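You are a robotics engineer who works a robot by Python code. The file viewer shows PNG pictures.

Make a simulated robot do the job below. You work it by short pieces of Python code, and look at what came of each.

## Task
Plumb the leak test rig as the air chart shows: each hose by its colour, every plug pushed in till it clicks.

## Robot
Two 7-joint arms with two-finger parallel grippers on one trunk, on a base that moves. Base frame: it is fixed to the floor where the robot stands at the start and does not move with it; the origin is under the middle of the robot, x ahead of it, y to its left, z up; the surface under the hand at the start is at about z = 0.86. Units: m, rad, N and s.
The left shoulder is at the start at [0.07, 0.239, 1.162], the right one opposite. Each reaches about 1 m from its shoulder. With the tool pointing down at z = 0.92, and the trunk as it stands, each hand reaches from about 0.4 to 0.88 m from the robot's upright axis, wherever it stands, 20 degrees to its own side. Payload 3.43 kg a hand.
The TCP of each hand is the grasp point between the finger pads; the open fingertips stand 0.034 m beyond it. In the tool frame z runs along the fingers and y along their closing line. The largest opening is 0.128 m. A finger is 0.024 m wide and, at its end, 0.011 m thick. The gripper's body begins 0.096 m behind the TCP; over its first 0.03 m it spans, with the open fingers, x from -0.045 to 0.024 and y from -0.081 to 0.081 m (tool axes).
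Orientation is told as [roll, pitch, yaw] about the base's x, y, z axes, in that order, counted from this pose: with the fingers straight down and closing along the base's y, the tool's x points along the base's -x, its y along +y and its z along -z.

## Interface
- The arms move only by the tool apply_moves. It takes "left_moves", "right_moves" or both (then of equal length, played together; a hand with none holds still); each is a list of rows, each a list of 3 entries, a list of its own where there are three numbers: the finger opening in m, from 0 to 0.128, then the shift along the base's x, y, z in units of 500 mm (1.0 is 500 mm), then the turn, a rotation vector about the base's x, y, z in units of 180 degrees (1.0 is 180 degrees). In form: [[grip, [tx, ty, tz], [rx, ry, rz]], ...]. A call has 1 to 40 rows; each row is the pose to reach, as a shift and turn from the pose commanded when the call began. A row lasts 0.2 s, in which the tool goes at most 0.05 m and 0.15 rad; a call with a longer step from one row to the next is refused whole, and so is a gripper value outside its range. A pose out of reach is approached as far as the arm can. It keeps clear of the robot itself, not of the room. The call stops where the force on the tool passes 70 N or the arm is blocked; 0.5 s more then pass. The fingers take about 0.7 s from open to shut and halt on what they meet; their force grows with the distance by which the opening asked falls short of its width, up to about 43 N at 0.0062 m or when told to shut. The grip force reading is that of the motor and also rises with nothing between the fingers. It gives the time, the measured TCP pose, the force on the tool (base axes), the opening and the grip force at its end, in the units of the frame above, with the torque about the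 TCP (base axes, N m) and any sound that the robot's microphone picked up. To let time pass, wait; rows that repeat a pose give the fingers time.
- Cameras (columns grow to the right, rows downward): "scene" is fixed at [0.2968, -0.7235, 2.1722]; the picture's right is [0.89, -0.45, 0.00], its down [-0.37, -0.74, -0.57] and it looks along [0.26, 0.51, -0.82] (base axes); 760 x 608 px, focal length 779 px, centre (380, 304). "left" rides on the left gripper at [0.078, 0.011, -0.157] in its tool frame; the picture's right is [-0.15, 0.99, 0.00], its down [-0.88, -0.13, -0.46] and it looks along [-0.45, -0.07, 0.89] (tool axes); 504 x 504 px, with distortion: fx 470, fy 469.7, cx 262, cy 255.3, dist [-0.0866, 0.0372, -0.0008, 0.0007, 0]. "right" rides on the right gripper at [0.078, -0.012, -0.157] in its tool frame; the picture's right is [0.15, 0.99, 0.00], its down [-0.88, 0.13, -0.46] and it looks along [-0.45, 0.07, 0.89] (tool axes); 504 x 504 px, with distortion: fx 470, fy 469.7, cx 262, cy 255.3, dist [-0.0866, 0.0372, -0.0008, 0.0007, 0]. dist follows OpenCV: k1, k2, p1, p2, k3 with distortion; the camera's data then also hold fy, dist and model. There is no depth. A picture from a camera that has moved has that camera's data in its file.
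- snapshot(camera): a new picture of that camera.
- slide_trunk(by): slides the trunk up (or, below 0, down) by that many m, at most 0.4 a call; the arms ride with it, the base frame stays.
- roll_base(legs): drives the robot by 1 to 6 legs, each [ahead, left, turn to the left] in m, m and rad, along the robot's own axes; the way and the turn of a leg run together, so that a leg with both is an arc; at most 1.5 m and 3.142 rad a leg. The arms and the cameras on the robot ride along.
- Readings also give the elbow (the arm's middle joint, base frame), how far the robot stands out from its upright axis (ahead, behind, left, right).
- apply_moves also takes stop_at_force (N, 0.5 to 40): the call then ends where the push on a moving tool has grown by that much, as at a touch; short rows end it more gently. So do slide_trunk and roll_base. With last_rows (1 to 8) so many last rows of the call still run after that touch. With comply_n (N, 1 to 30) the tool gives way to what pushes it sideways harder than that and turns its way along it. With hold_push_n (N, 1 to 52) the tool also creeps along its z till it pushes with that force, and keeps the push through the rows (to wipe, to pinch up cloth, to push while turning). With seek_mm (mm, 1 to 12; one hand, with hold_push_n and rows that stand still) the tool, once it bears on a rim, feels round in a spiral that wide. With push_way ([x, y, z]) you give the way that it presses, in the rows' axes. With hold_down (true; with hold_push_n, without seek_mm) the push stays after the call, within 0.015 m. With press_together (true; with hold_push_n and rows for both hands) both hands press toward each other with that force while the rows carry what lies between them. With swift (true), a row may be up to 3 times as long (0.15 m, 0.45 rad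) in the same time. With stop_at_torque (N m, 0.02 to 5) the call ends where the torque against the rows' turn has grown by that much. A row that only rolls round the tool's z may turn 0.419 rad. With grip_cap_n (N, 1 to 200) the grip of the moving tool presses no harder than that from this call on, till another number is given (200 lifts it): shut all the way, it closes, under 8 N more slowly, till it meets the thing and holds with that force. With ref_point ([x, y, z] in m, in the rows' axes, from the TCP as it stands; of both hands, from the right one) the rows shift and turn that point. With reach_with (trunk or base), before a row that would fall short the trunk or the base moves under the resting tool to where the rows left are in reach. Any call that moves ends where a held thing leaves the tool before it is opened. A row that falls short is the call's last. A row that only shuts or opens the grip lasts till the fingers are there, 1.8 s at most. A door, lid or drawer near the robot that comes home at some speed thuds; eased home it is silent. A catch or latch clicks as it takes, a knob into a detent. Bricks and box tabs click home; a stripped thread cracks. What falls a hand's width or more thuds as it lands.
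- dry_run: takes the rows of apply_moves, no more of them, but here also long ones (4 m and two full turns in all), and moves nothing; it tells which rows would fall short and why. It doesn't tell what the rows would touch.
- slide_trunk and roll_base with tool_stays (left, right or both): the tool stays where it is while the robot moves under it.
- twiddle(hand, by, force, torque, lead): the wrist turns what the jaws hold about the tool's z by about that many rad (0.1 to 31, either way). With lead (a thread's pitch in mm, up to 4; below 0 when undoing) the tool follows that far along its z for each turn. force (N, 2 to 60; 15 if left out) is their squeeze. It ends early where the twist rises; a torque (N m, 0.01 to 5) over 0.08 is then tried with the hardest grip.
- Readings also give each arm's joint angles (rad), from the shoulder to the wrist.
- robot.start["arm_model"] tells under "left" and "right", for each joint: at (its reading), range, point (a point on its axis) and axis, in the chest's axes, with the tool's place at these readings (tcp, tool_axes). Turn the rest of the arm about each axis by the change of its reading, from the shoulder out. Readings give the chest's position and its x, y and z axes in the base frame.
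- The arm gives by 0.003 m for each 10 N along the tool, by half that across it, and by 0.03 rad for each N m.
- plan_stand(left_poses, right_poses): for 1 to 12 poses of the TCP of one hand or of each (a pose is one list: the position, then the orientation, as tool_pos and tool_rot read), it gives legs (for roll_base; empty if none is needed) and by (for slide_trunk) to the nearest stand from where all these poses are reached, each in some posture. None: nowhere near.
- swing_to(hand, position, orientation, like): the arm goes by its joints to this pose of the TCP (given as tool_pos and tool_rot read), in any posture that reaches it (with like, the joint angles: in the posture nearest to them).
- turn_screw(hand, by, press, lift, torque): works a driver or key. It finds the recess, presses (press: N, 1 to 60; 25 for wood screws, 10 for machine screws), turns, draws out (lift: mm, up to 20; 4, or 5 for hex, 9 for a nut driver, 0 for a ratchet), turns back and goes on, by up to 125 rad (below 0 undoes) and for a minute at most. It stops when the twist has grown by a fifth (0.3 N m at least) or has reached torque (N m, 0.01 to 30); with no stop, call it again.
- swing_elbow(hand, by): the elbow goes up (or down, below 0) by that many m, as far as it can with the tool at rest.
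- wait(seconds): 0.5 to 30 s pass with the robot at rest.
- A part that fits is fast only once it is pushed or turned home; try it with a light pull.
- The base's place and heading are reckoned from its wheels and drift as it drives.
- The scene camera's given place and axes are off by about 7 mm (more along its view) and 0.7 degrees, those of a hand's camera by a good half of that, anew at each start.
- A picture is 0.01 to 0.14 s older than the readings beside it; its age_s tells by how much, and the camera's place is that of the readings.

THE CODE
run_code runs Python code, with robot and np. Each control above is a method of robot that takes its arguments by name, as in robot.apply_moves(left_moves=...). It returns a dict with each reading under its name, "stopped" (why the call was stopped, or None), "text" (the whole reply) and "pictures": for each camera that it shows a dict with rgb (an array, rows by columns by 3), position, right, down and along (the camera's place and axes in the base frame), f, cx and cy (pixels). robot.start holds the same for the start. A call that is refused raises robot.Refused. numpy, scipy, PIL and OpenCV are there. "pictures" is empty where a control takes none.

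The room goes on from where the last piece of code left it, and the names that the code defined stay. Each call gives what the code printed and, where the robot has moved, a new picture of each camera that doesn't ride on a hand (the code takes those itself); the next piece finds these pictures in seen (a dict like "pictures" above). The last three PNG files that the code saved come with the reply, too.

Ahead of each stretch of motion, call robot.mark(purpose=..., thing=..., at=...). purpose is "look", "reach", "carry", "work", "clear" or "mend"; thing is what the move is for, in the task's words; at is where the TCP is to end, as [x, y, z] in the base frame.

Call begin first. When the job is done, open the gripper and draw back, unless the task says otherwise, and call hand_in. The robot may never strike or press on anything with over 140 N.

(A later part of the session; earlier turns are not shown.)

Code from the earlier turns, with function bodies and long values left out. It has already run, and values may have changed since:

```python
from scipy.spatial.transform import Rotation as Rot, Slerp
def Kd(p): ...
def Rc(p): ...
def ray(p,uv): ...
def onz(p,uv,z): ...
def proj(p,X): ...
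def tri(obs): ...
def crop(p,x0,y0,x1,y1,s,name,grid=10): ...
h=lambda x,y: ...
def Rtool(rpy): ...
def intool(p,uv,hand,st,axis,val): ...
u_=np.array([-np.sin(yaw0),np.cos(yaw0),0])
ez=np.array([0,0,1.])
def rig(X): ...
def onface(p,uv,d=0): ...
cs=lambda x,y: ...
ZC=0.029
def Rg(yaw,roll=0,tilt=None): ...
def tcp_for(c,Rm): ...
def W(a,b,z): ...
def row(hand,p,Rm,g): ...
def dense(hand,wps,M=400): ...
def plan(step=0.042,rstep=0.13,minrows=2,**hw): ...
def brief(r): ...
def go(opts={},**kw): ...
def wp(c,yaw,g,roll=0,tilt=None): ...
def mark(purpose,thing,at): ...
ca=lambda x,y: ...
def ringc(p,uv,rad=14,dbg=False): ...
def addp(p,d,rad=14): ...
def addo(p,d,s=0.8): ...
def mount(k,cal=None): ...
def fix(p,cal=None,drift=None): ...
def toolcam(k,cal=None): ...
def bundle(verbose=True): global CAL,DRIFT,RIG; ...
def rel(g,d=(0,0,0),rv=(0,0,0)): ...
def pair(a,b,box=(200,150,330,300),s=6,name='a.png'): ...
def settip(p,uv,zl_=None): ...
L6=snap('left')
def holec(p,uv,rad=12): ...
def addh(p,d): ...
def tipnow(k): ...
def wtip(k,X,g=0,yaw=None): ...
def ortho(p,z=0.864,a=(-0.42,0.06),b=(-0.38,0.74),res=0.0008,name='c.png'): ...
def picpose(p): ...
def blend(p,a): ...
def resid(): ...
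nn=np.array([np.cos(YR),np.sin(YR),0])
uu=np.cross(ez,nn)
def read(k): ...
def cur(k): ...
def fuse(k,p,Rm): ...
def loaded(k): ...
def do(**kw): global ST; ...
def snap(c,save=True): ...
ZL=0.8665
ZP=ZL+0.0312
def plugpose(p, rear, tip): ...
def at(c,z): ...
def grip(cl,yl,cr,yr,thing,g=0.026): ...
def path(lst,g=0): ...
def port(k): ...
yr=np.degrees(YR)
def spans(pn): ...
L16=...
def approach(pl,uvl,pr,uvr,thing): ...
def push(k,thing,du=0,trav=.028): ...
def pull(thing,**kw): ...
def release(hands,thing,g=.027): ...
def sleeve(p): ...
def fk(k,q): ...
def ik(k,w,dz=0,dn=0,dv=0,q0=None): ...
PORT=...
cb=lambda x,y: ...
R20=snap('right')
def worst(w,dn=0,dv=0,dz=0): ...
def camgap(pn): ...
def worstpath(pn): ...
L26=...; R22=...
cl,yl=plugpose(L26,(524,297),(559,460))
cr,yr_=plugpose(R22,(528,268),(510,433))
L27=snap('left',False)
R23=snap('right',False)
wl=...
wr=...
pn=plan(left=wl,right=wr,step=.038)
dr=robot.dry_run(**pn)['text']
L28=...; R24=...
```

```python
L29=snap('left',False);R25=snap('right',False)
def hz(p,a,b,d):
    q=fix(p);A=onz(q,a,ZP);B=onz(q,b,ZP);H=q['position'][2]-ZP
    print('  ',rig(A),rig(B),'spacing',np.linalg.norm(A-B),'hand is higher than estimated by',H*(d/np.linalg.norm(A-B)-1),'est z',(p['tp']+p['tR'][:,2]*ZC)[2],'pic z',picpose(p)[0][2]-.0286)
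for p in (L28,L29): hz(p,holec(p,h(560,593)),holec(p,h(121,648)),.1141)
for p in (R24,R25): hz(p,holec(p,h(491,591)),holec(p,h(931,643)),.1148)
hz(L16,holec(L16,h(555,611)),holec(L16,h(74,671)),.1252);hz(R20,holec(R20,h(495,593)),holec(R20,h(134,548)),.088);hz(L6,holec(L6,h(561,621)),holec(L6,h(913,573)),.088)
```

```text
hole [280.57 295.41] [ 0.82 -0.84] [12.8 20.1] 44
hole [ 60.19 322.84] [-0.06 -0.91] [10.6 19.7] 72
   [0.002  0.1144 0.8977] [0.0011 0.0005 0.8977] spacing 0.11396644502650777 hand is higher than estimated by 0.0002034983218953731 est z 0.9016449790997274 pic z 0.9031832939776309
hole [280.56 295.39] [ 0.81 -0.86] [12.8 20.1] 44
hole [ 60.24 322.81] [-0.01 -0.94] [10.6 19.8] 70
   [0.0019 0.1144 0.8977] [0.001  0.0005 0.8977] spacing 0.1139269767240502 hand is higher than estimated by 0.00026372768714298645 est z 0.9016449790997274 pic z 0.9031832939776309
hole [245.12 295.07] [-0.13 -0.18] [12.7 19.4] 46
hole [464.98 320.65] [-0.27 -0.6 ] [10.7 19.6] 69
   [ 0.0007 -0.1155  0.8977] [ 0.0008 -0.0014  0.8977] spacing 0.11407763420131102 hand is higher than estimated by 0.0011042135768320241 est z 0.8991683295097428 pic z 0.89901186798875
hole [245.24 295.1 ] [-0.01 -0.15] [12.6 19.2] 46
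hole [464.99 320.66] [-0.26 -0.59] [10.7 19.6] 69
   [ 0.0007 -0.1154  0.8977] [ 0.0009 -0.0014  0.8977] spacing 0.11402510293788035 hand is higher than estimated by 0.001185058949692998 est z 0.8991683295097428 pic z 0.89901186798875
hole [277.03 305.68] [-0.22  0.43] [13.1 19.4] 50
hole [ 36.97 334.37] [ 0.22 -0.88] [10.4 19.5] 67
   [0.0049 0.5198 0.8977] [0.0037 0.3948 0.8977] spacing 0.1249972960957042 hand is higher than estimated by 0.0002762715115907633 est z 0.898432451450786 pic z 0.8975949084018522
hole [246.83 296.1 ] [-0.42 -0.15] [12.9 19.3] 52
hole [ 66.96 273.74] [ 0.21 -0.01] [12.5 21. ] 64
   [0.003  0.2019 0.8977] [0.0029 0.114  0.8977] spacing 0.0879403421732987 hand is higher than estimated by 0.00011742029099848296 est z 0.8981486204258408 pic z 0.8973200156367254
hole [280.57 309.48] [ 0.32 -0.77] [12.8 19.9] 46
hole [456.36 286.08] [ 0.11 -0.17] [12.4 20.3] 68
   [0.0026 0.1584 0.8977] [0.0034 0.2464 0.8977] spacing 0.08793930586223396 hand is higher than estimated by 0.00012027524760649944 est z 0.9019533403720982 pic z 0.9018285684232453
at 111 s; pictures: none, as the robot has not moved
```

```python
print('pick z',[(p['tp']+p['tR'][:,2]*ZC)[2] for p in (L27,R23)],[picpose(p)[0][2]-.0286 for p in (L27,R23)])
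L30,R26=approach(L29,(280.3,295.6),R25,(245.2,295.1),'yellow hose')
print([picpose(p)[0][2]-.0286 for p in (L30,R26)])
```

```text
pick z [np.float64(0.8681251266808763), np.float64(0.8676567295737291)] [np.float64(0.8675920531927895), np.float64(0.8683430190641888)]
left hole [0.002  0.1143 0.8977] tip [-0.0168  0.1124  0.8999]
right hole [ 0.0007 -0.1155  0.8977] tip [-0.018  -0.1147  0.8981]
t=111.5 stopped=None
 left: c(rig)=[-0.0298  0.1146  0.899 ] rpy=[ 0.2 -9.5  7.6] F(rig)=[ 1.4 -0.1 -0.1] T=[-0.02, -0.02, 0.01] w=0.0139 gf=42.7
 right: c(rig)=[-0.0327 -0.1153  0.8997] rpy=[ 0.1 -9.1  7.6] F(rig)=[-0.  -0.1  0.6] T=[-0.01, 0.02, 0.03] w=0.0143 gf=43.2
 left joints allow a turn about the tool's z of: [3.84, -2.094]
 right joints allow a turn about the tool's z of: [5.236, -0.698]
 est {'left': array([-0.0308,  0.1151,  0.8993]), 'right': array([-0.0336, -0.1149,  0.899 ])} elbowL [-0.3045  0.3605  1.2223]
expect hole at [[272.8217 274.7375]]
expect hole at [[251.0691 271.6875]]
[np.float64(0.899216451075227), np.float64(0.9004826390440994)]
at 112 s; pictures: scene, a.png
```

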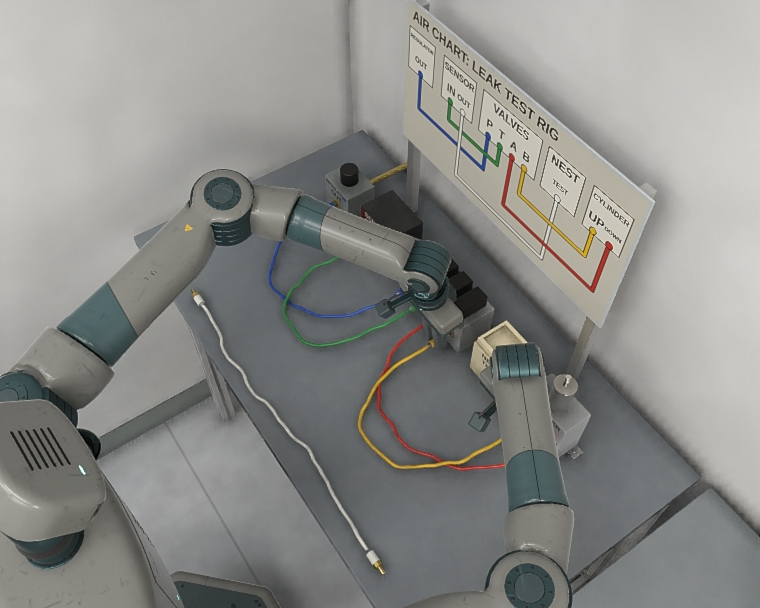

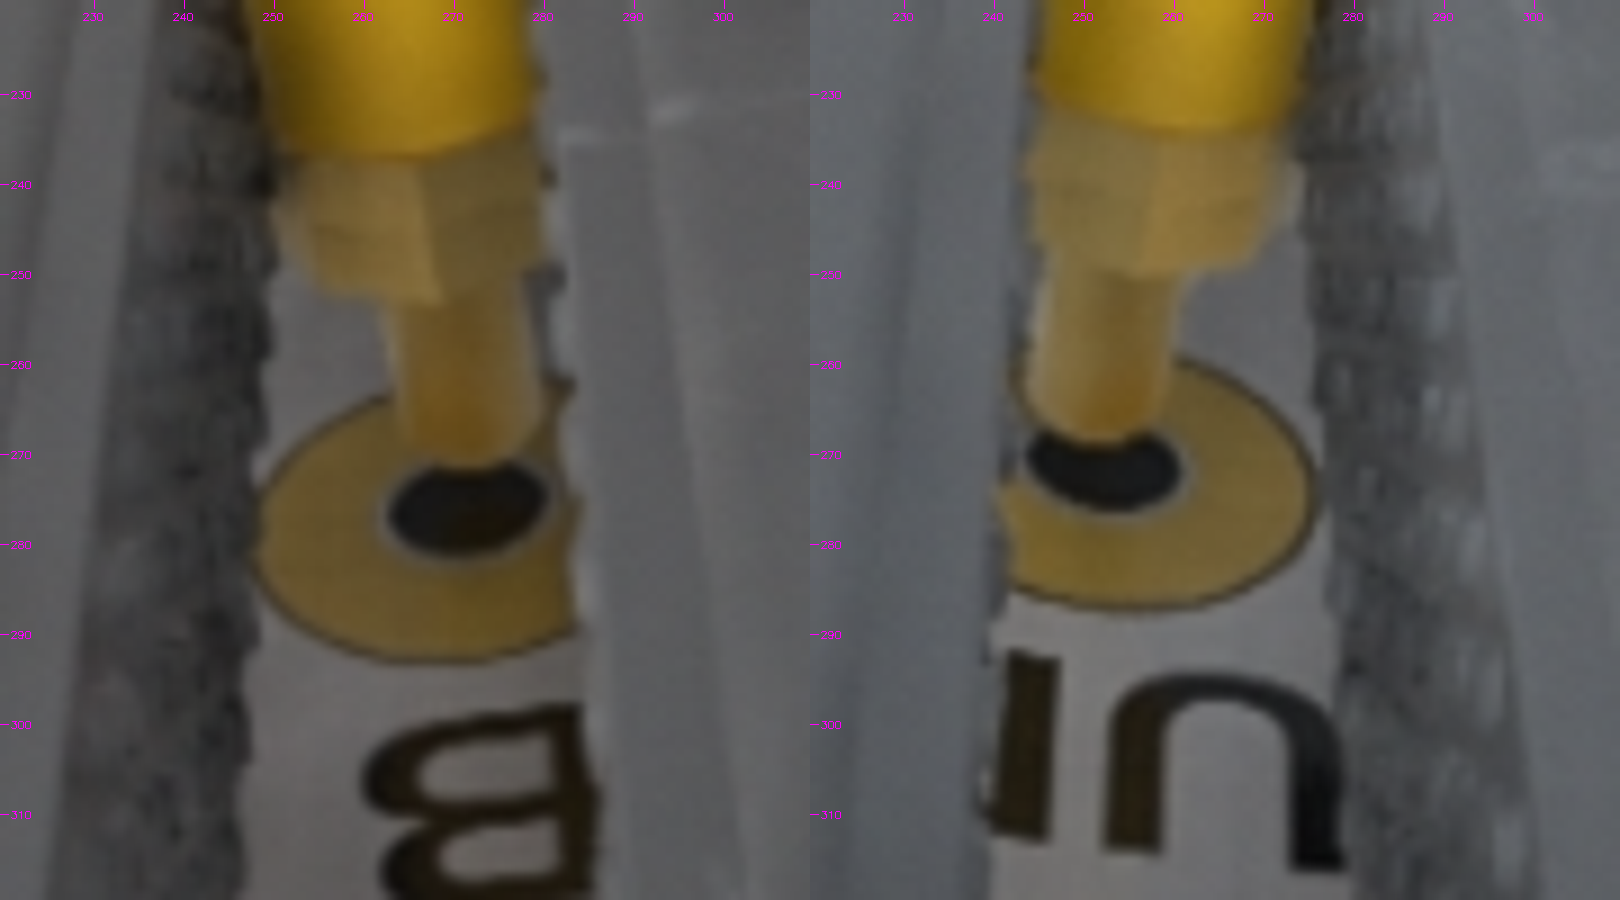

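```python
def push(k,thing,du=0,dz=0,trav=.028):
    mark('work',thing,cur(k)[0]+.019*nn)
    r=do(**{k+'_moves':[rel(0,nn*d+uu*du+ez*dz) for d in np.linspace(.003,trav,8)]},stop_at_force=30)
    return 'snap' in str(r.get('heard'))
ok=push('left','yellow hose plug into valve port B',du=-.0005)
if ok: ok=push('right','yellow hose plug into cylinder port UP',du=.0006,dz=-.0007)
print(ok)
if ok: pull('yellow hose plugs',left=.014,right=.0145)
pair(snap('left',False),snap('right',False),(220,170,310,320),5)
```

```text
t=113.5 stopped=None
 left: c(rig)=[-0.0117  0.1124  0.901 ] rpy=[ 0.1 -7.8  7.6] F(rig)=[-24.2   0.5   5.7] T=[-0.09, 0.68, 0.06] w=0.0139 gf=43.0
 right: c(rig)=[-0.0352 -0.1148  0.9025] rpy=[ 0.1 -9.2  7.6] F(rig)=[-0.2  0.   0. ] T=[0.01, 0.0, -0.02] w=0.0143 gf=42.8
 left joints allow a turn about the tool's z of: [3.84, -2.094]
 heard: snap
 est {'left': array([-0.0027,  0.1143,  0.8993]), 'right': array([-0.034 , -0.115 ,  0.8999])} elbowL [-0.2964  0.3408  1.2121]
t=115.5 stopped=None
 left: c(rig)=[-0.0114  0.1124  0.901 ] rpy=[ 0.1 -8.   7.6] F(rig)=[-21.5   2.3   4.6] T=[-0.07, 0.61, 0.05] w=0.014 gf=42.8
 right: c(rig)=[-0.0144 -0.1146  0.8991] rpy=[-0.3 -7.6  7.9] F(rig)=[-18.9  -3.8   0.5] T=[-0.21, 0.58, -0.06] w=0.0144 gf=43.5
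 right joints allow a turn about the tool's z of: [5.236, -0.698]
 heard: snap
 est {'left': array([-0.0027,  0.1143,  0.8993]), 'right': array([-0.006 , -0.1146,  0.8992])} elbowL [-0.2962  0.3353  1.2093]
True
t=116.3 stopped=None
 left: c(rig)=[-0.0119  0.1135  0.8997] rpy=[ 0.  -9.6  7.7] F(rig)=[ 2.6 -0.4  5.1] T=[-0.02, -0.17, -0.04] w=0.014 gf=43.3
 right: c(rig)=[-0.0145 -0.1145  0.899 ] rpy=[-0.1 -9.6  7.6] F(rig)=[10.4 -1.4  2.7] T=[0.03, -0.3, -0.03] w=0.0143 gf=43.0
 left_mean force: [0.96, -0.16, 5.52]
 right_mean force: [7.66, -0.51, 3.5]
 left joints allow a turn about the tool's z of: [3.84, -2.094]
 right joints allow a turn about the tool's z of: [5.236, -0.698]
 est {'left': array([-0.0167,  0.1144,  0.8993]), 'right': array([-0.0205, -0.1145,  0.8992])} elbowL [-0.2983  0.3508  1.2133]
at 116 s; pictures: scene, a.png
```

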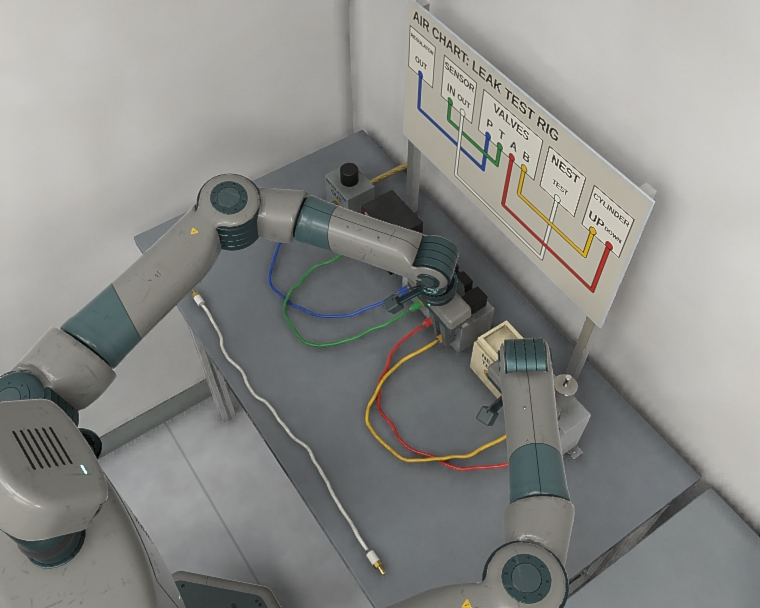

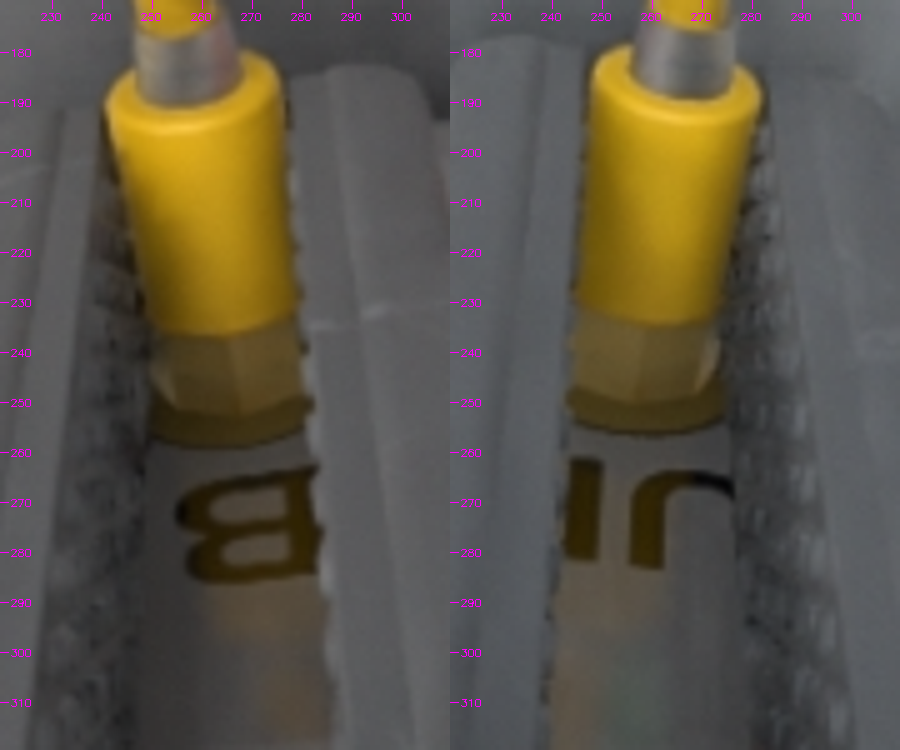

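```python
r=do(left_moves=[rel(0,-nn*.002)]*2,right_moves=[rel(.025)]*2)
held=np.array(r['left_ft_force'])@nn>5
wl=path([(-.028,.114,.935,yr),(-.18,.30,.98,52),(-.355,.483,.92,98)],.029)
wr=path([(-.029,-.115,.935,yr),(-.19,-.14,.98,-35),(-.359,-.152,.92,-81)],.029)
pn=plan(left=wl,right=wr);dr=robot.dry_run(**pn)['text'];print(held,len(pn['left_moves']),dr,camgap(pn).min(),worstpath(pn))
if held and dr.startswith('every') and camgap(pn).min()>.07 and worstpath(pn)<.67:
    release(['left'],'yellow hose',.025)
    mark('reach','white hose plugs',wl[-1][0])
    r=go(left=wl,right=wr);L31=snap('left');R27=snap('right')
```

```text
t=118.9 stopped=None
 left: c(rig)=[-0.0135  0.1134  0.8998] rpy=[ -0.2 -10.1   7.7] F(rig)=[10.2 -2.3  2.1] T=[-0.1, -0.38, -0.11] w=0.014 gf=42.7
 right: c(rig)=[-0.0154 -0.1159  0.8985] rpy=[-0.1 -8.8  7.6] F(rig)=[-0.7 -0.  -0.2] T=[-0.02, -0.01, 0.01] w=0.0247 gf=0.2
 left joints allow a turn about the tool's z of: [3.84, -2.094]
 right joints allow a turn about the tool's z of: [5.236, -0.698]
 est {'left': array([-0.0187,  0.1144,  0.8993]), 'right': array([-0.0192, -0.1149,  0.899 ])} elbowL [-0.3029  0.3519  1.2172]
True 15 every row is in reach 0.10814026300743272 0.643
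t=120.3 stopped=None
 left: c(rig)=[-0.0138  0.1131  0.8996] rpy=[ -0.3 -10.    7.7] F(rig)=[-0.5  0.6 -0.9] T=[-0.02, 0.03, 0.0] w=0.0251 gf=0.0
 right: c(rig)=[-0.0159 -0.1153  0.8995] rpy=[-0.1 -8.8  7.7] F(rig)=[-0.7 -0.2 -0.2] T=[0.04, -0.01, 0.01] w=0.0247 gf=0.1
 left_mean force: [0.26, -0.01, 0.07]
 right_mean force: [0.21, -0.53, 0.1]
 left joints allow a turn about the tool's z of: [3.84, -2.094]
 est {'left': array([-0.0172,  0.114 ,  0.8994]), 'right': array([-0.0185, -0.1149,  0.8991])} elbowL [-0.2995  0.352   1.215 ]
t=124.6 stopped=None
 left: c(rig)=[-0.3564  0.4835  0.9167] rpy=[ 0.  -8.6 97.9] F(rig)=[ 0.5 -0.3  0. ] T=[-0.02, 0.02, -0.01] w=0.0292 gf=0.1
 right: c(rig)=[-0.3619 -0.1511  0.9197] rpy=[ -0.1  -8.8 -80.7] F(rig)=[-0.5  1.2  0.4] T=[0.02, 0.0, -0.01] w=0.029 gf=0.1
 left joints allow a turn about the tool's z of: [5.236, -0.698]
 right joints allow a turn about the tool's z of: [2.793, -3.142]
 est {'left': array([-0.3556,  0.4832,  0.9185]), 'right': array([-0.3602, -0.1516,  0.9199])} elbowL [-0.6313  0.6443  1.1825]
at 125 s; pictures: scene, left.png, right.png
```

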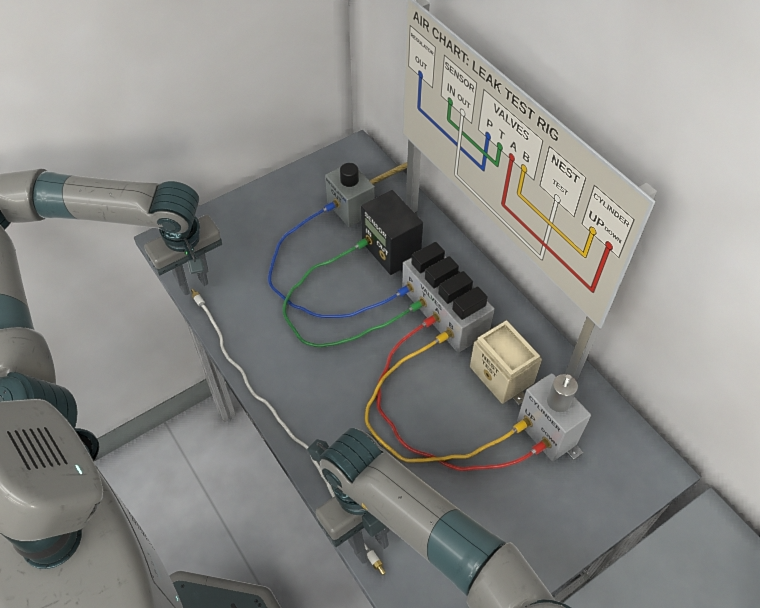

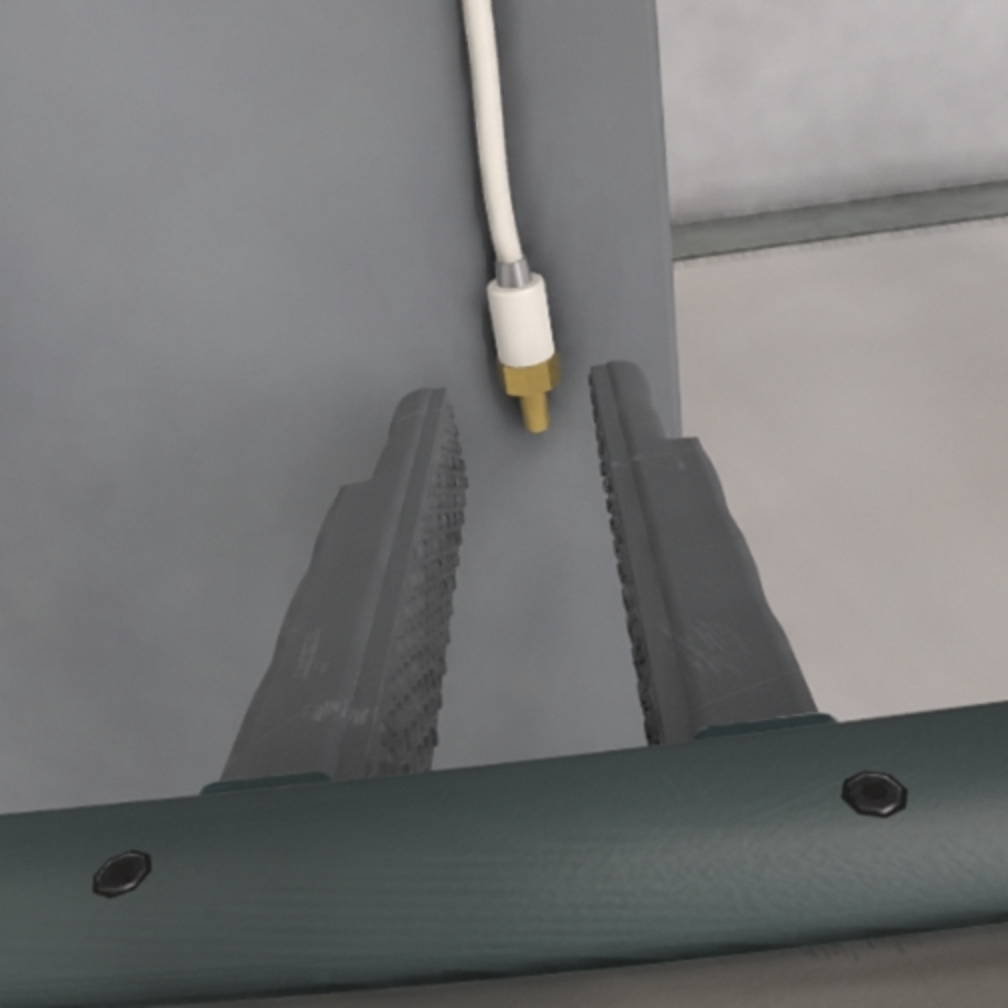

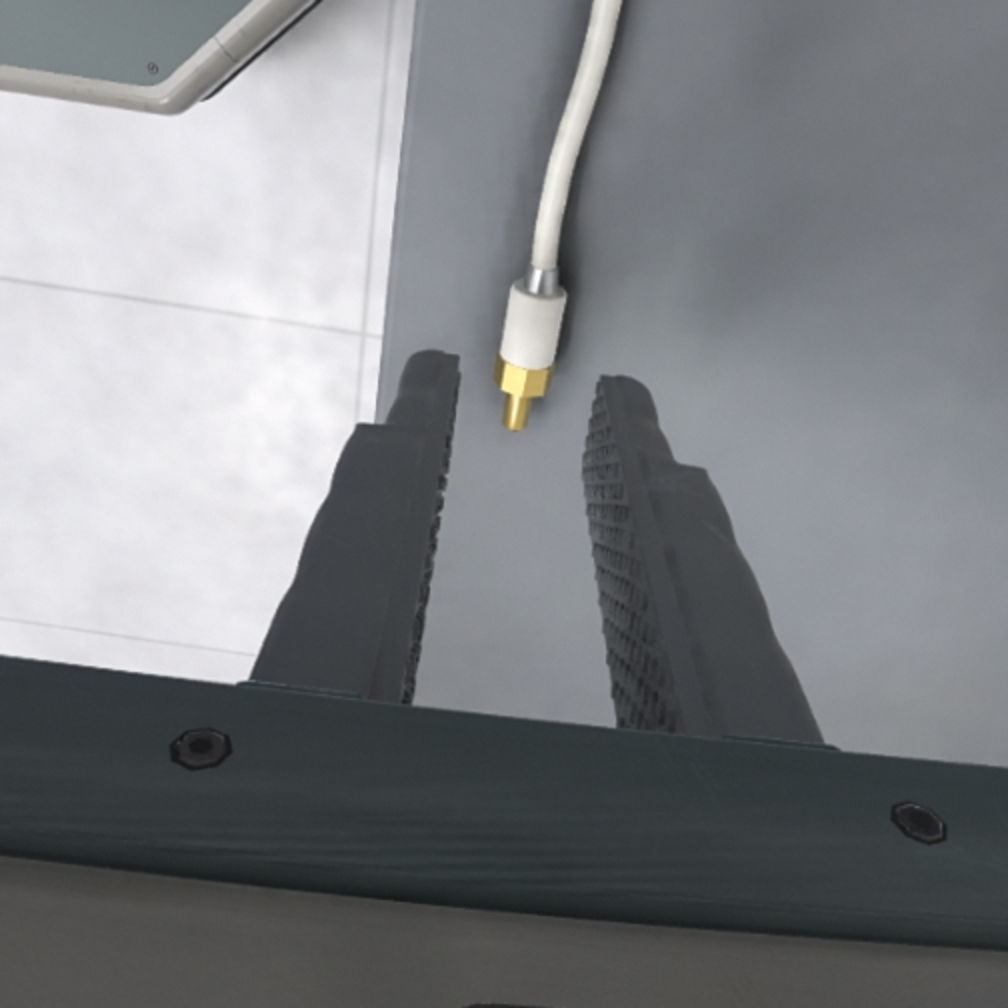

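```python
cl,yl=plugpose(L31,(510,262),(538,432));cr,yr_=plugpose(R27,(544,268),(514,430))
cl=cl-.001*u_
grip(cl,yl,cr,yr_,'white hose plugs',g=.0255)
L32=snap('left',False);R28=snap('right',False);pair(L32,R28)
print('pick z',[(p['tp']+p['tR'][:,2]*ZC)[2] for p in (L32,R28)],[picpose(p)[0][2]-.0286 for p in (L32,R28)])
```

```text
plug c [-0.3553  0.483   0.8665] yaw 97.98042352383744 len 0.0485642531265646
plug c [-0.3583 -0.1525  0.8665] yaw -82.01154933330612 len 0.04760319187399299
t=125.8 stopped=None
 left: c(rig)=[-0.3559  0.4818  0.8668] rpy=[ 0.3 -9.4 97.8] F(rig)=[ 0.1 -0.1  0.2] T=[-0.01, 0.0, -0.01] w=0.0261 gf=0.1
 right: c(rig)=[-0.3591 -0.1534  0.8665] rpy=[ -0.1  -9.4 -82. ] F(rig)=[-0.2 -0.5  0.3] T=[-0.02, -0.01, -0.01] w=0.0259 gf=0.1
 left joints allow a turn about the tool's z of: [5.236, -0.524]
 right joints allow a turn about the tool's z of: [2.793, -3.142]
 est {'left': array([-0.3555,  0.4819,  0.8674]), 'right': array([-0.3585, -0.1527,  0.8673])} elbowL [-0.6228  0.6426  1.1729]
t=126.4 stopped=None
 left: c(rig)=[-0.3561  0.4808  0.867 ] rpy=[ 0.3 -9.2 97.9] F(rig)=[-0.6 -1.   1.1] T=[-0.02, -0.03, 0.01] w=0.014 gf=43.0
 right: c(rig)=[-0.3587 -0.1534  0.8667] rpy=[ -0.1  -9.5 -82. ] F(rig)=[-0.2  0.   0.8] T=[-0.01, 0.02, 0.01] w=0.0142 gf=43.1
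 left_mean force: [-0.05, 0.05, 0.41]
 right_mean force: [0.1, 0.06, 0.15]
 left joints allow a turn about the tool's z of: [5.236, -0.524]
 right joints allow a turn about the tool's z of: [2.793, -3.142]
 est {'left': array([-0.3557,  0.4816,  0.8673]), 'right': array([-0.3586, -0.1529,  0.8672])} elbowL [-0.623   0.6416  1.1734]
pick z [np.float64(0.8671415913940117), np.float64(0.8671546304209535)] [np.float64(0.8665561378925861), np.float64(0.8671197351180878)]
at 126 s; pictures: scene, a.png
```

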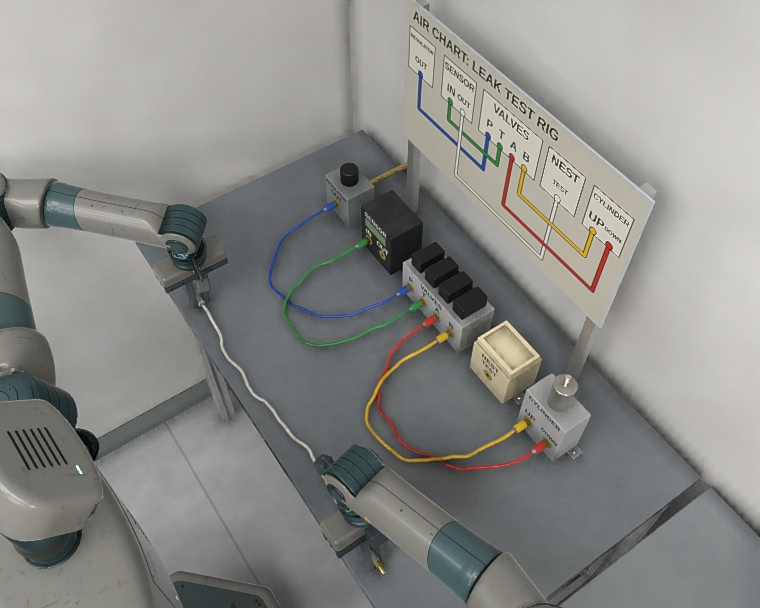

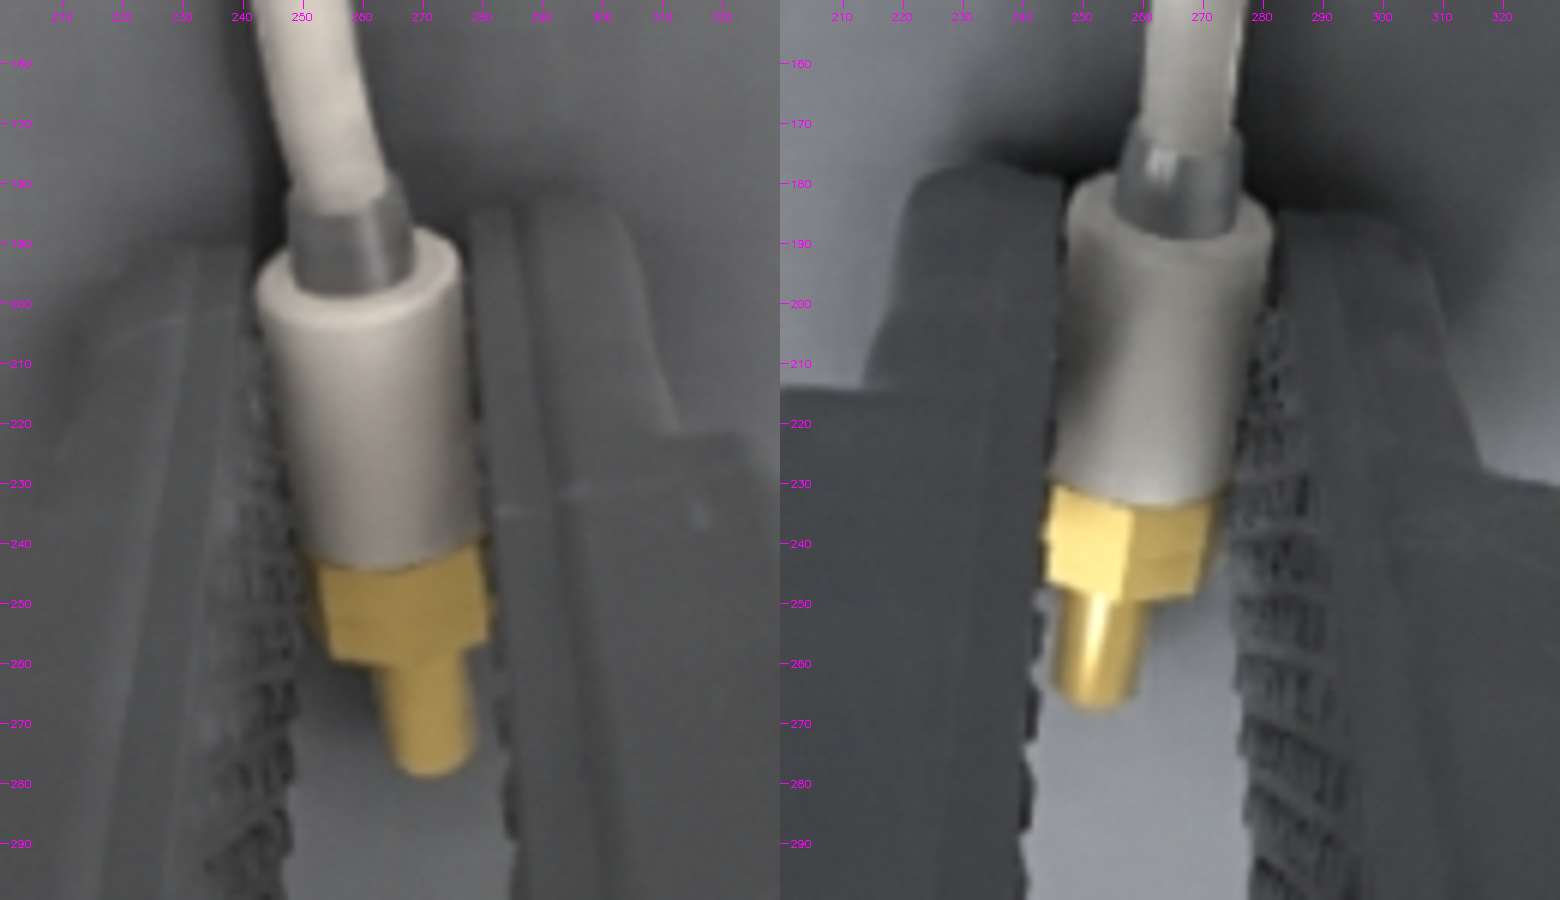

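```python
settip(L32,(271.7,278.7),ZL);settip(R28,(251.5,268),ZL)
PORT['OUT']=W(.002,.345,ZP);PORT['TEST']=W(.001,-.0005,ZP)
wl=path([(-.35,.478,.92,95),(-.29,.44,1.04,72),(-.17,.365,1.09,25),(-.085,.345,1.02,yr+1),(-.053,.345,.95,yr)])+[wtip('left',PORT['OUT']-.02*nn)]
wr=path([(-.352,-.148,.92,-79),(-.29,-.10,1.04,-56),(-.17,-.02,1.09,-10),(-.085,0,1.02,yr-1),(-.053,0,.95,yr)])+[wtip('right',PORT['TEST']-.02*nn)]
pn=plan(left=wl,right=wr,step=.036);print(len(pn['left_moves']));dr=robot.dry_run(**pn)['text'];print(dr)
print(spans(pn),camgap(pn).min(),worstpath(pn))
if dr.startswith('every') and spans(pn).max()<0.636 and worstpath(pn)<.67:
    mark('carry','white hose',wl[-1][0])
    r=do(**pn)
    L33=snap('left');R29=snap('right')
```

```text
left tip in tool [-0.0321 -0.0012  0.0348]
right tip in tool [-0.0296 -0.0005  0.0345]
20
every row is in reach
[0.6337 0.6271 0.6143 0.5953 0.5724 0.5457 0.5193 0.4933 0.4678 0.4428 0.4186 0.3958 0.3761 0.3606 0.3499 0.3443 0.344  0.3451 0.3458 0.3461] 0.22368519092992978 0.643
t=130.9 stopped=None
 left: c(rig)=[-0.0489  0.3445  0.8984] rpy=[ 0.  -9.1  7.9] F(rig)=[ 0.4 -0.4 -1.1] T=[-0.01, 0.0, 0.01] w=0.014 gf=43.2
 right: c(rig)=[-0.0495 -0.0002  0.8971] rpy=[ 0.1 -8.7  7.5] F(rig)=[-0.   0.7 -0.1] T=[0.0, 0.01, 0.01] w=0.0142 gf=42.9
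 left joints allow a turn about the tool's z of: [3.491, -2.443]
 right joints allow a turn about the tool's z of: [5.061, -0.873]
 est {'left': array([-0.0499,  0.3456,  0.8984]), 'right': array([-0.0493,  0.0001,  0.8979])} elbowL [-0.3933  0.5122  1.2097]
at 131 s; pictures: scene, left.png, right.png
```

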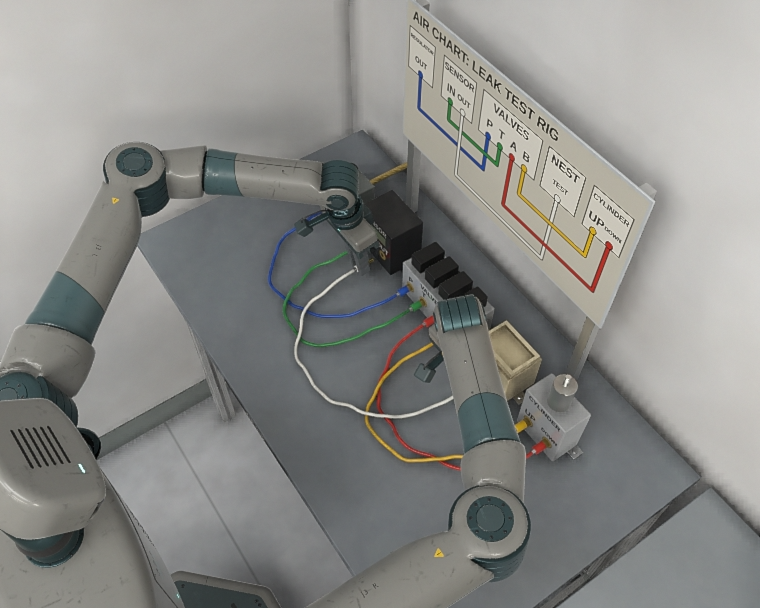

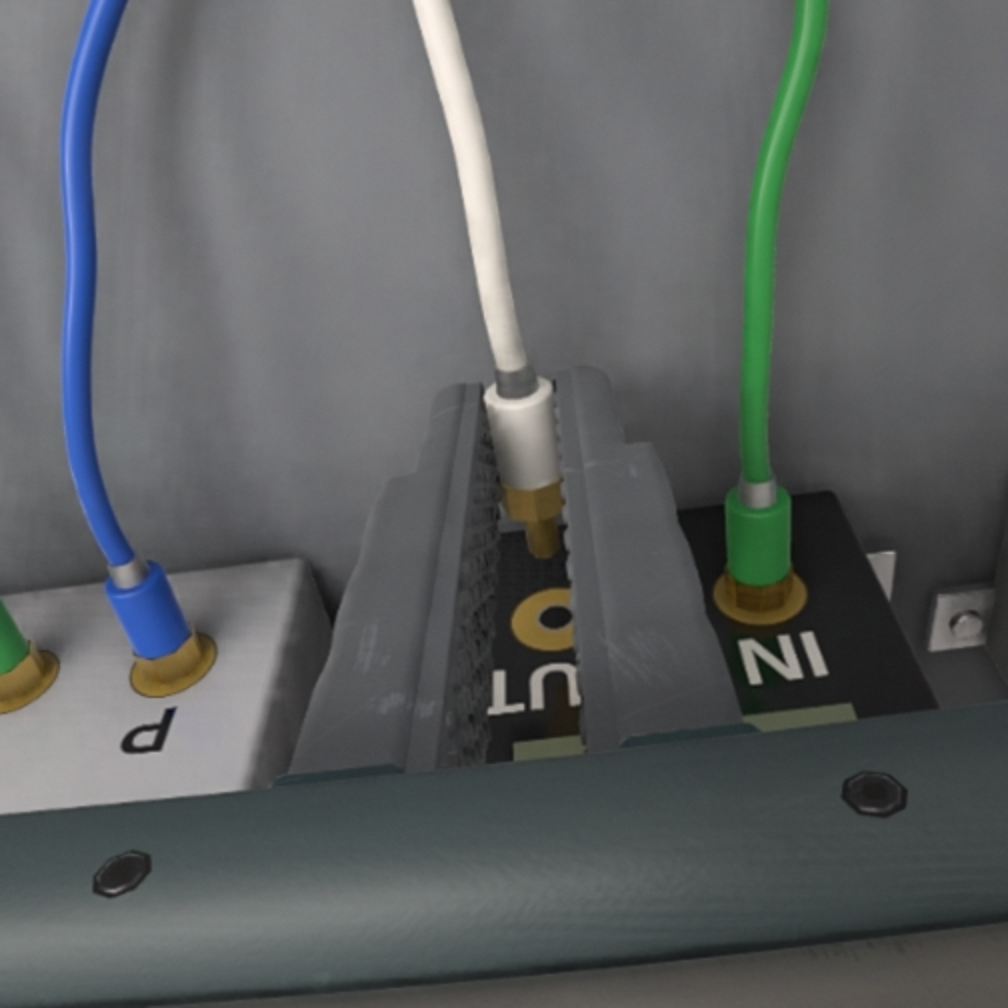

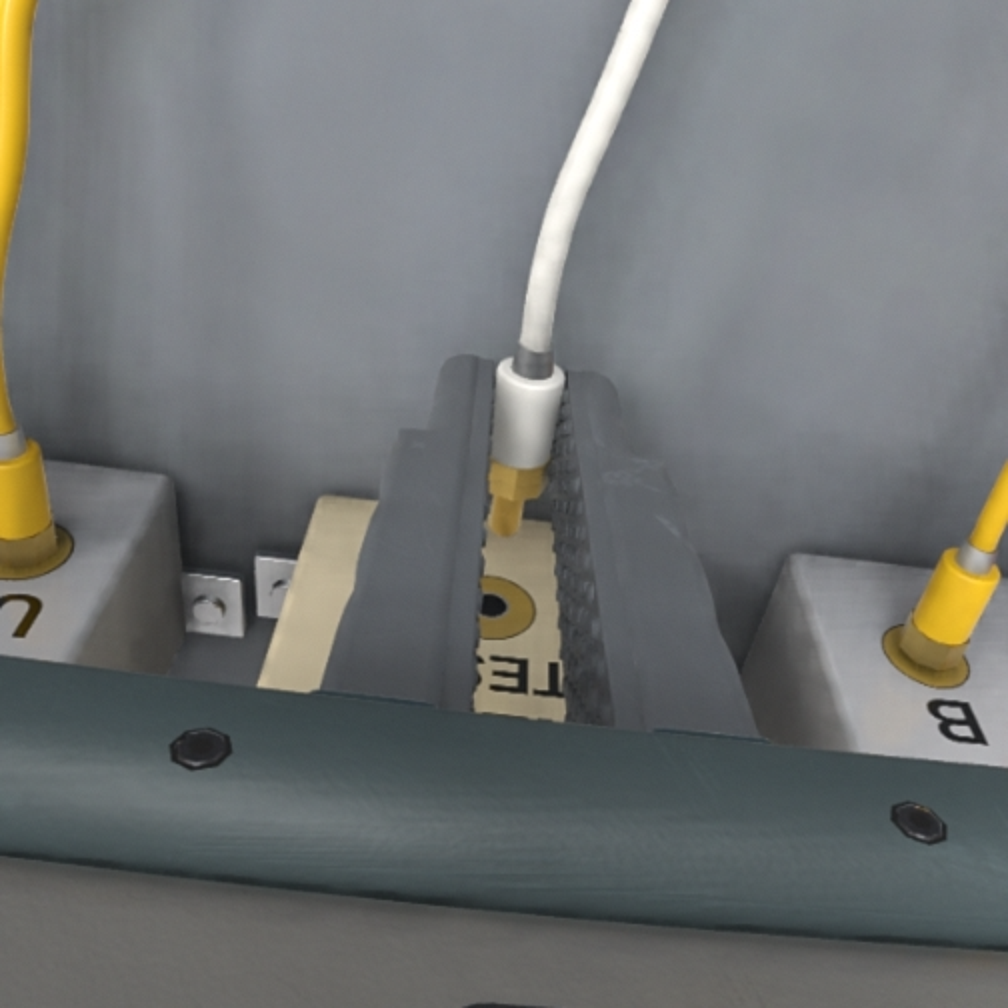

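```python
a=holec(L33,h(557,617));b=holec(R29,h(491,605))
L34,R30=approach(L33,a,R29,b,'white hose')
print([picpose(p)[0][2]-.0286 for p in (L33,R29,L34,R30)])
```

```text
hole [277.48 308.25] [-0.77  0.  ] [13.1 19.3] 46
hole [244.59 302.27] [-0.66  0.02] [12.9 19.2] 49
left hole [0.0039 0.3444 0.8977] tip [-0.0169  0.3443  0.8979]
right hole [ 0.0022 -0.0009  0.8977] tip [-0.0203 -0.0002  0.8968]
t=131.9 stopped=None
 left: c(rig)=[-0.0349  0.3432  0.9003] rpy=[ 0.  -9.1  7.9] F(rig)=[-1.4 -0.  -0.2] T=[-0.02, 0.02, -0.02] w=0.014 gf=43.1
 right: c(rig)=[-0.0325 -0.0016  0.8987] rpy=[-0.1 -9.1  7.6] F(rig)=[-0.4  0.4  0.1] T=[-0.02, -0.01, 0.01] w=0.0142 gf=43.4
 left joints allow a turn about the tool's z of: [3.491, -2.443]
 right joints allow a turn about the tool's z of: [5.061, -0.873]
 est {'left': array([-0.0333,  0.3451,  0.8989]), 'right': array([-0.032 , -0.0005,  0.8985])} elbowL [-0.3791  0.4955  1.2084]
expect hole at [[273.8217 282.9707]]
expect hole at [[251.5151 273.0224]]
[np.float64(0.8992734674391882), np.float64(0.8968808656526507), np.float64(0.898722432872223), np.float64(0.898953559539814)]
at 132 s; pictures: scene, a.png
```

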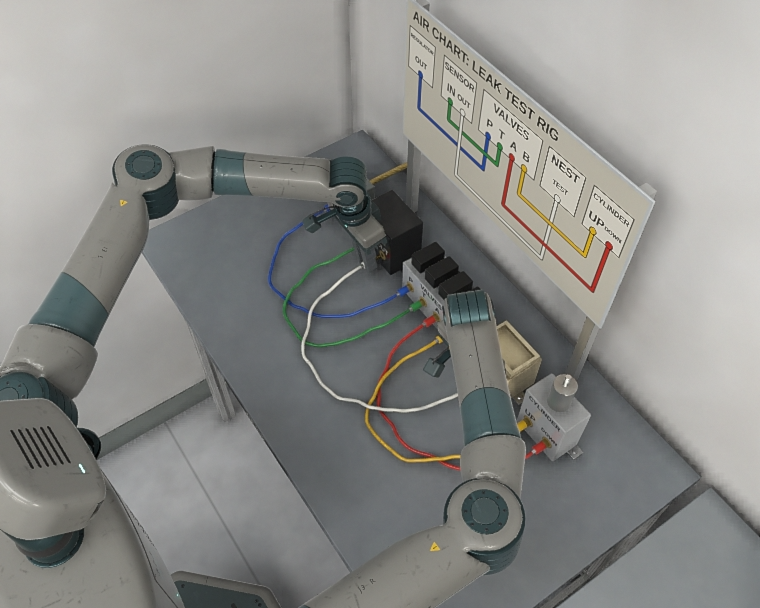

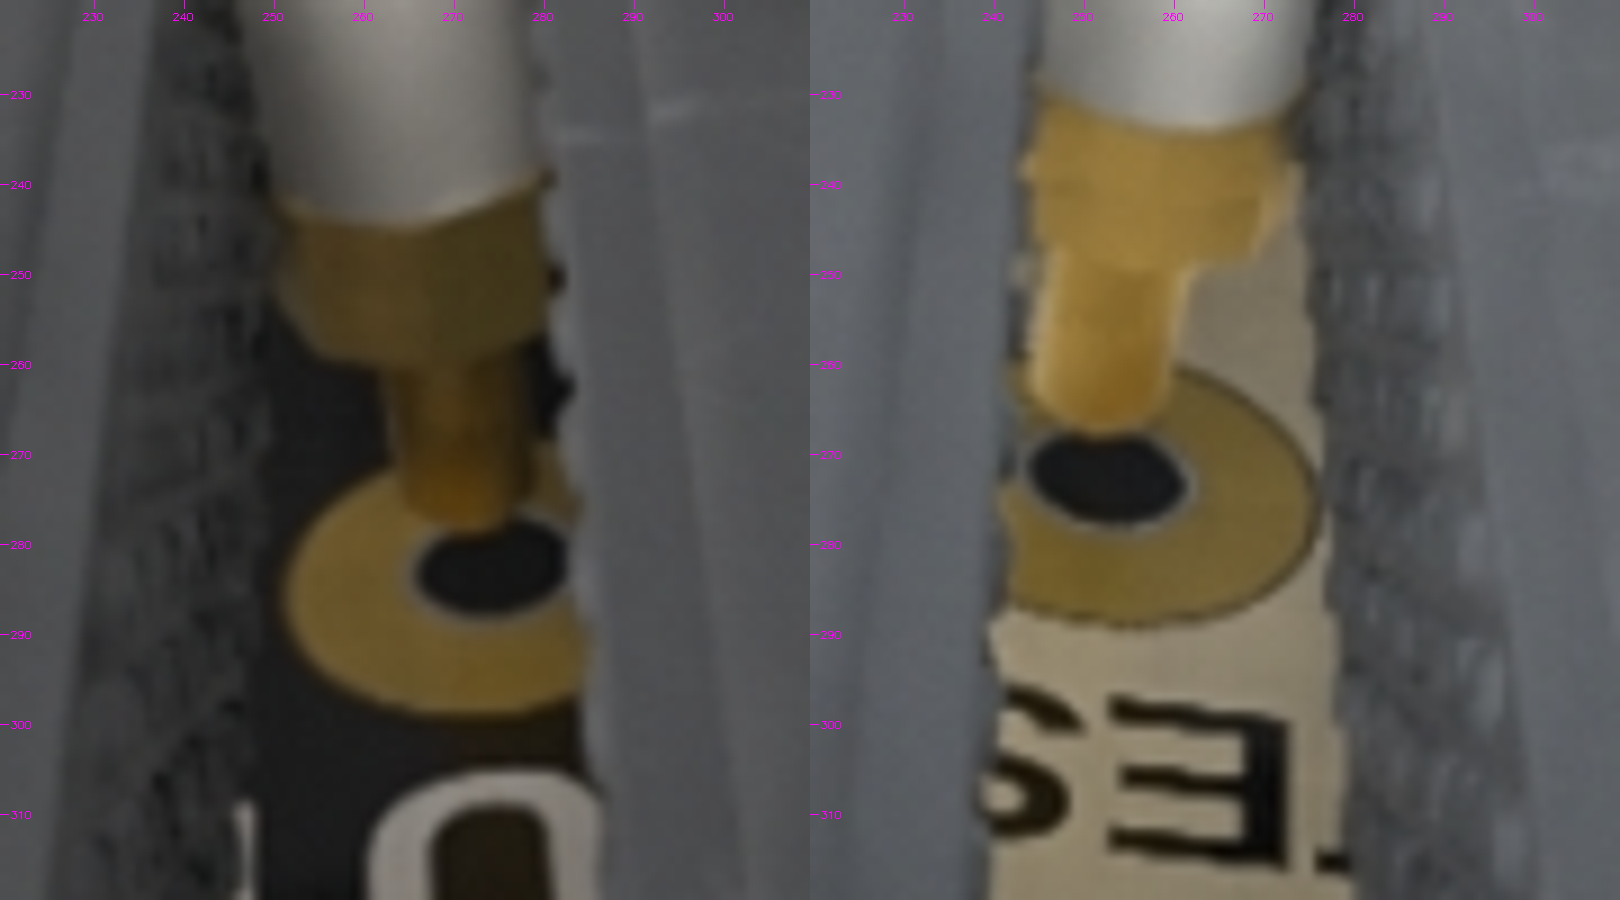

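```python
ok=push('left','white hose plug into sensor OUT',du=.0008)
if ok: ok=push('right','white hose plug into nest TEST',du=.0008,dz=-.0004)
print(ok)
if ok: pull('white hose plugs',left=.0148,right=.0142)
pair(snap('left',False),snap('right',False),(220,170,310,320),5)
```

```text
t=134.0 stopped=None
 left: c(rig)=[-0.014   0.3442  0.8996] rpy=[-0.2 -7.7  7.8] F(rig)=[-21.5  -2.1   2.2] T=[-0.15, 0.57, 0.01] w=0.014 gf=43.0
 right: c(rig)=[-0.0342 -0.0016  0.8999] rpy=[-0.1 -9.2  7.6] F(rig)=[-0.6 -0.5  0.6] T=[0.03, 0.02, 0.01] w=0.0142 gf=42.9
 left joints allow a turn about the tool's z of: [3.491, -2.443]
 heard: snap
 est {'left': array([-0.0054,  0.3458,  0.8988]), 'right': array([-0.0328, -0.0008,  0.8988])} elbowL [-0.3606  0.4721  1.2019]
t=136.1 stopped=None
 left: c(rig)=[-0.0141  0.3444  0.8996] rpy=[ 0.1 -7.7  7.8] F(rig)=[-17.8  -1.   -0.9] T=[-0.14, 0.55, 0.03] w=0.014 gf=43.1
 right: c(rig)=[-0.0138  0.0001  0.8992] rpy=[-0.5 -7.8  7.7] F(rig)=[-22.9  -4.2   1.1] T=[-0.21, 0.51, -0.07] w=0.0142 gf=43.1
 right joints allow a turn about the tool's z of: [5.236, -0.698]
 heard: snap
 est {'left': array([-0.0054,  0.3458,  0.8988]), 'right': array([-0.0048, -0.0002,  0.8984])} elbowL [-0.36    0.4728  1.1986]
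True
t=137.3 stopped=None
 left: c(rig)=[-0.0152  0.345   0.8984] rpy=[-0.2 -9.8  7.6] F(rig)=[11.8 -0.5 -0.8] T=[0.03, -0.2, 0.01] w=0.014 gf=43.0
 right: c(rig)=[-0.0136 -0.0002  0.8986] rpy=[-0.1 -9.9  7.3] F(rig)=[9.8 0.5 2.5] T=[0.0, -0.26, 0.02] w=0.0142 gf=43.0
 left_mean force: [10.19, 1.44, 0.92]
 right_mean force: [5.99, 0.91, 3.4]
 left joints allow a turn about the tool's z of: [3.491, -2.443]
 right joints allow a turn about the tool's z of: [5.236, -0.873]
 est {'left': array([-0.0202,  0.3459,  0.8988]), 'right': array([-0.019 , -0.0001,  0.8984])} elbowL [-0.3728  0.4894  1.2013]
at 137 s; pictures: scene, a.png
```

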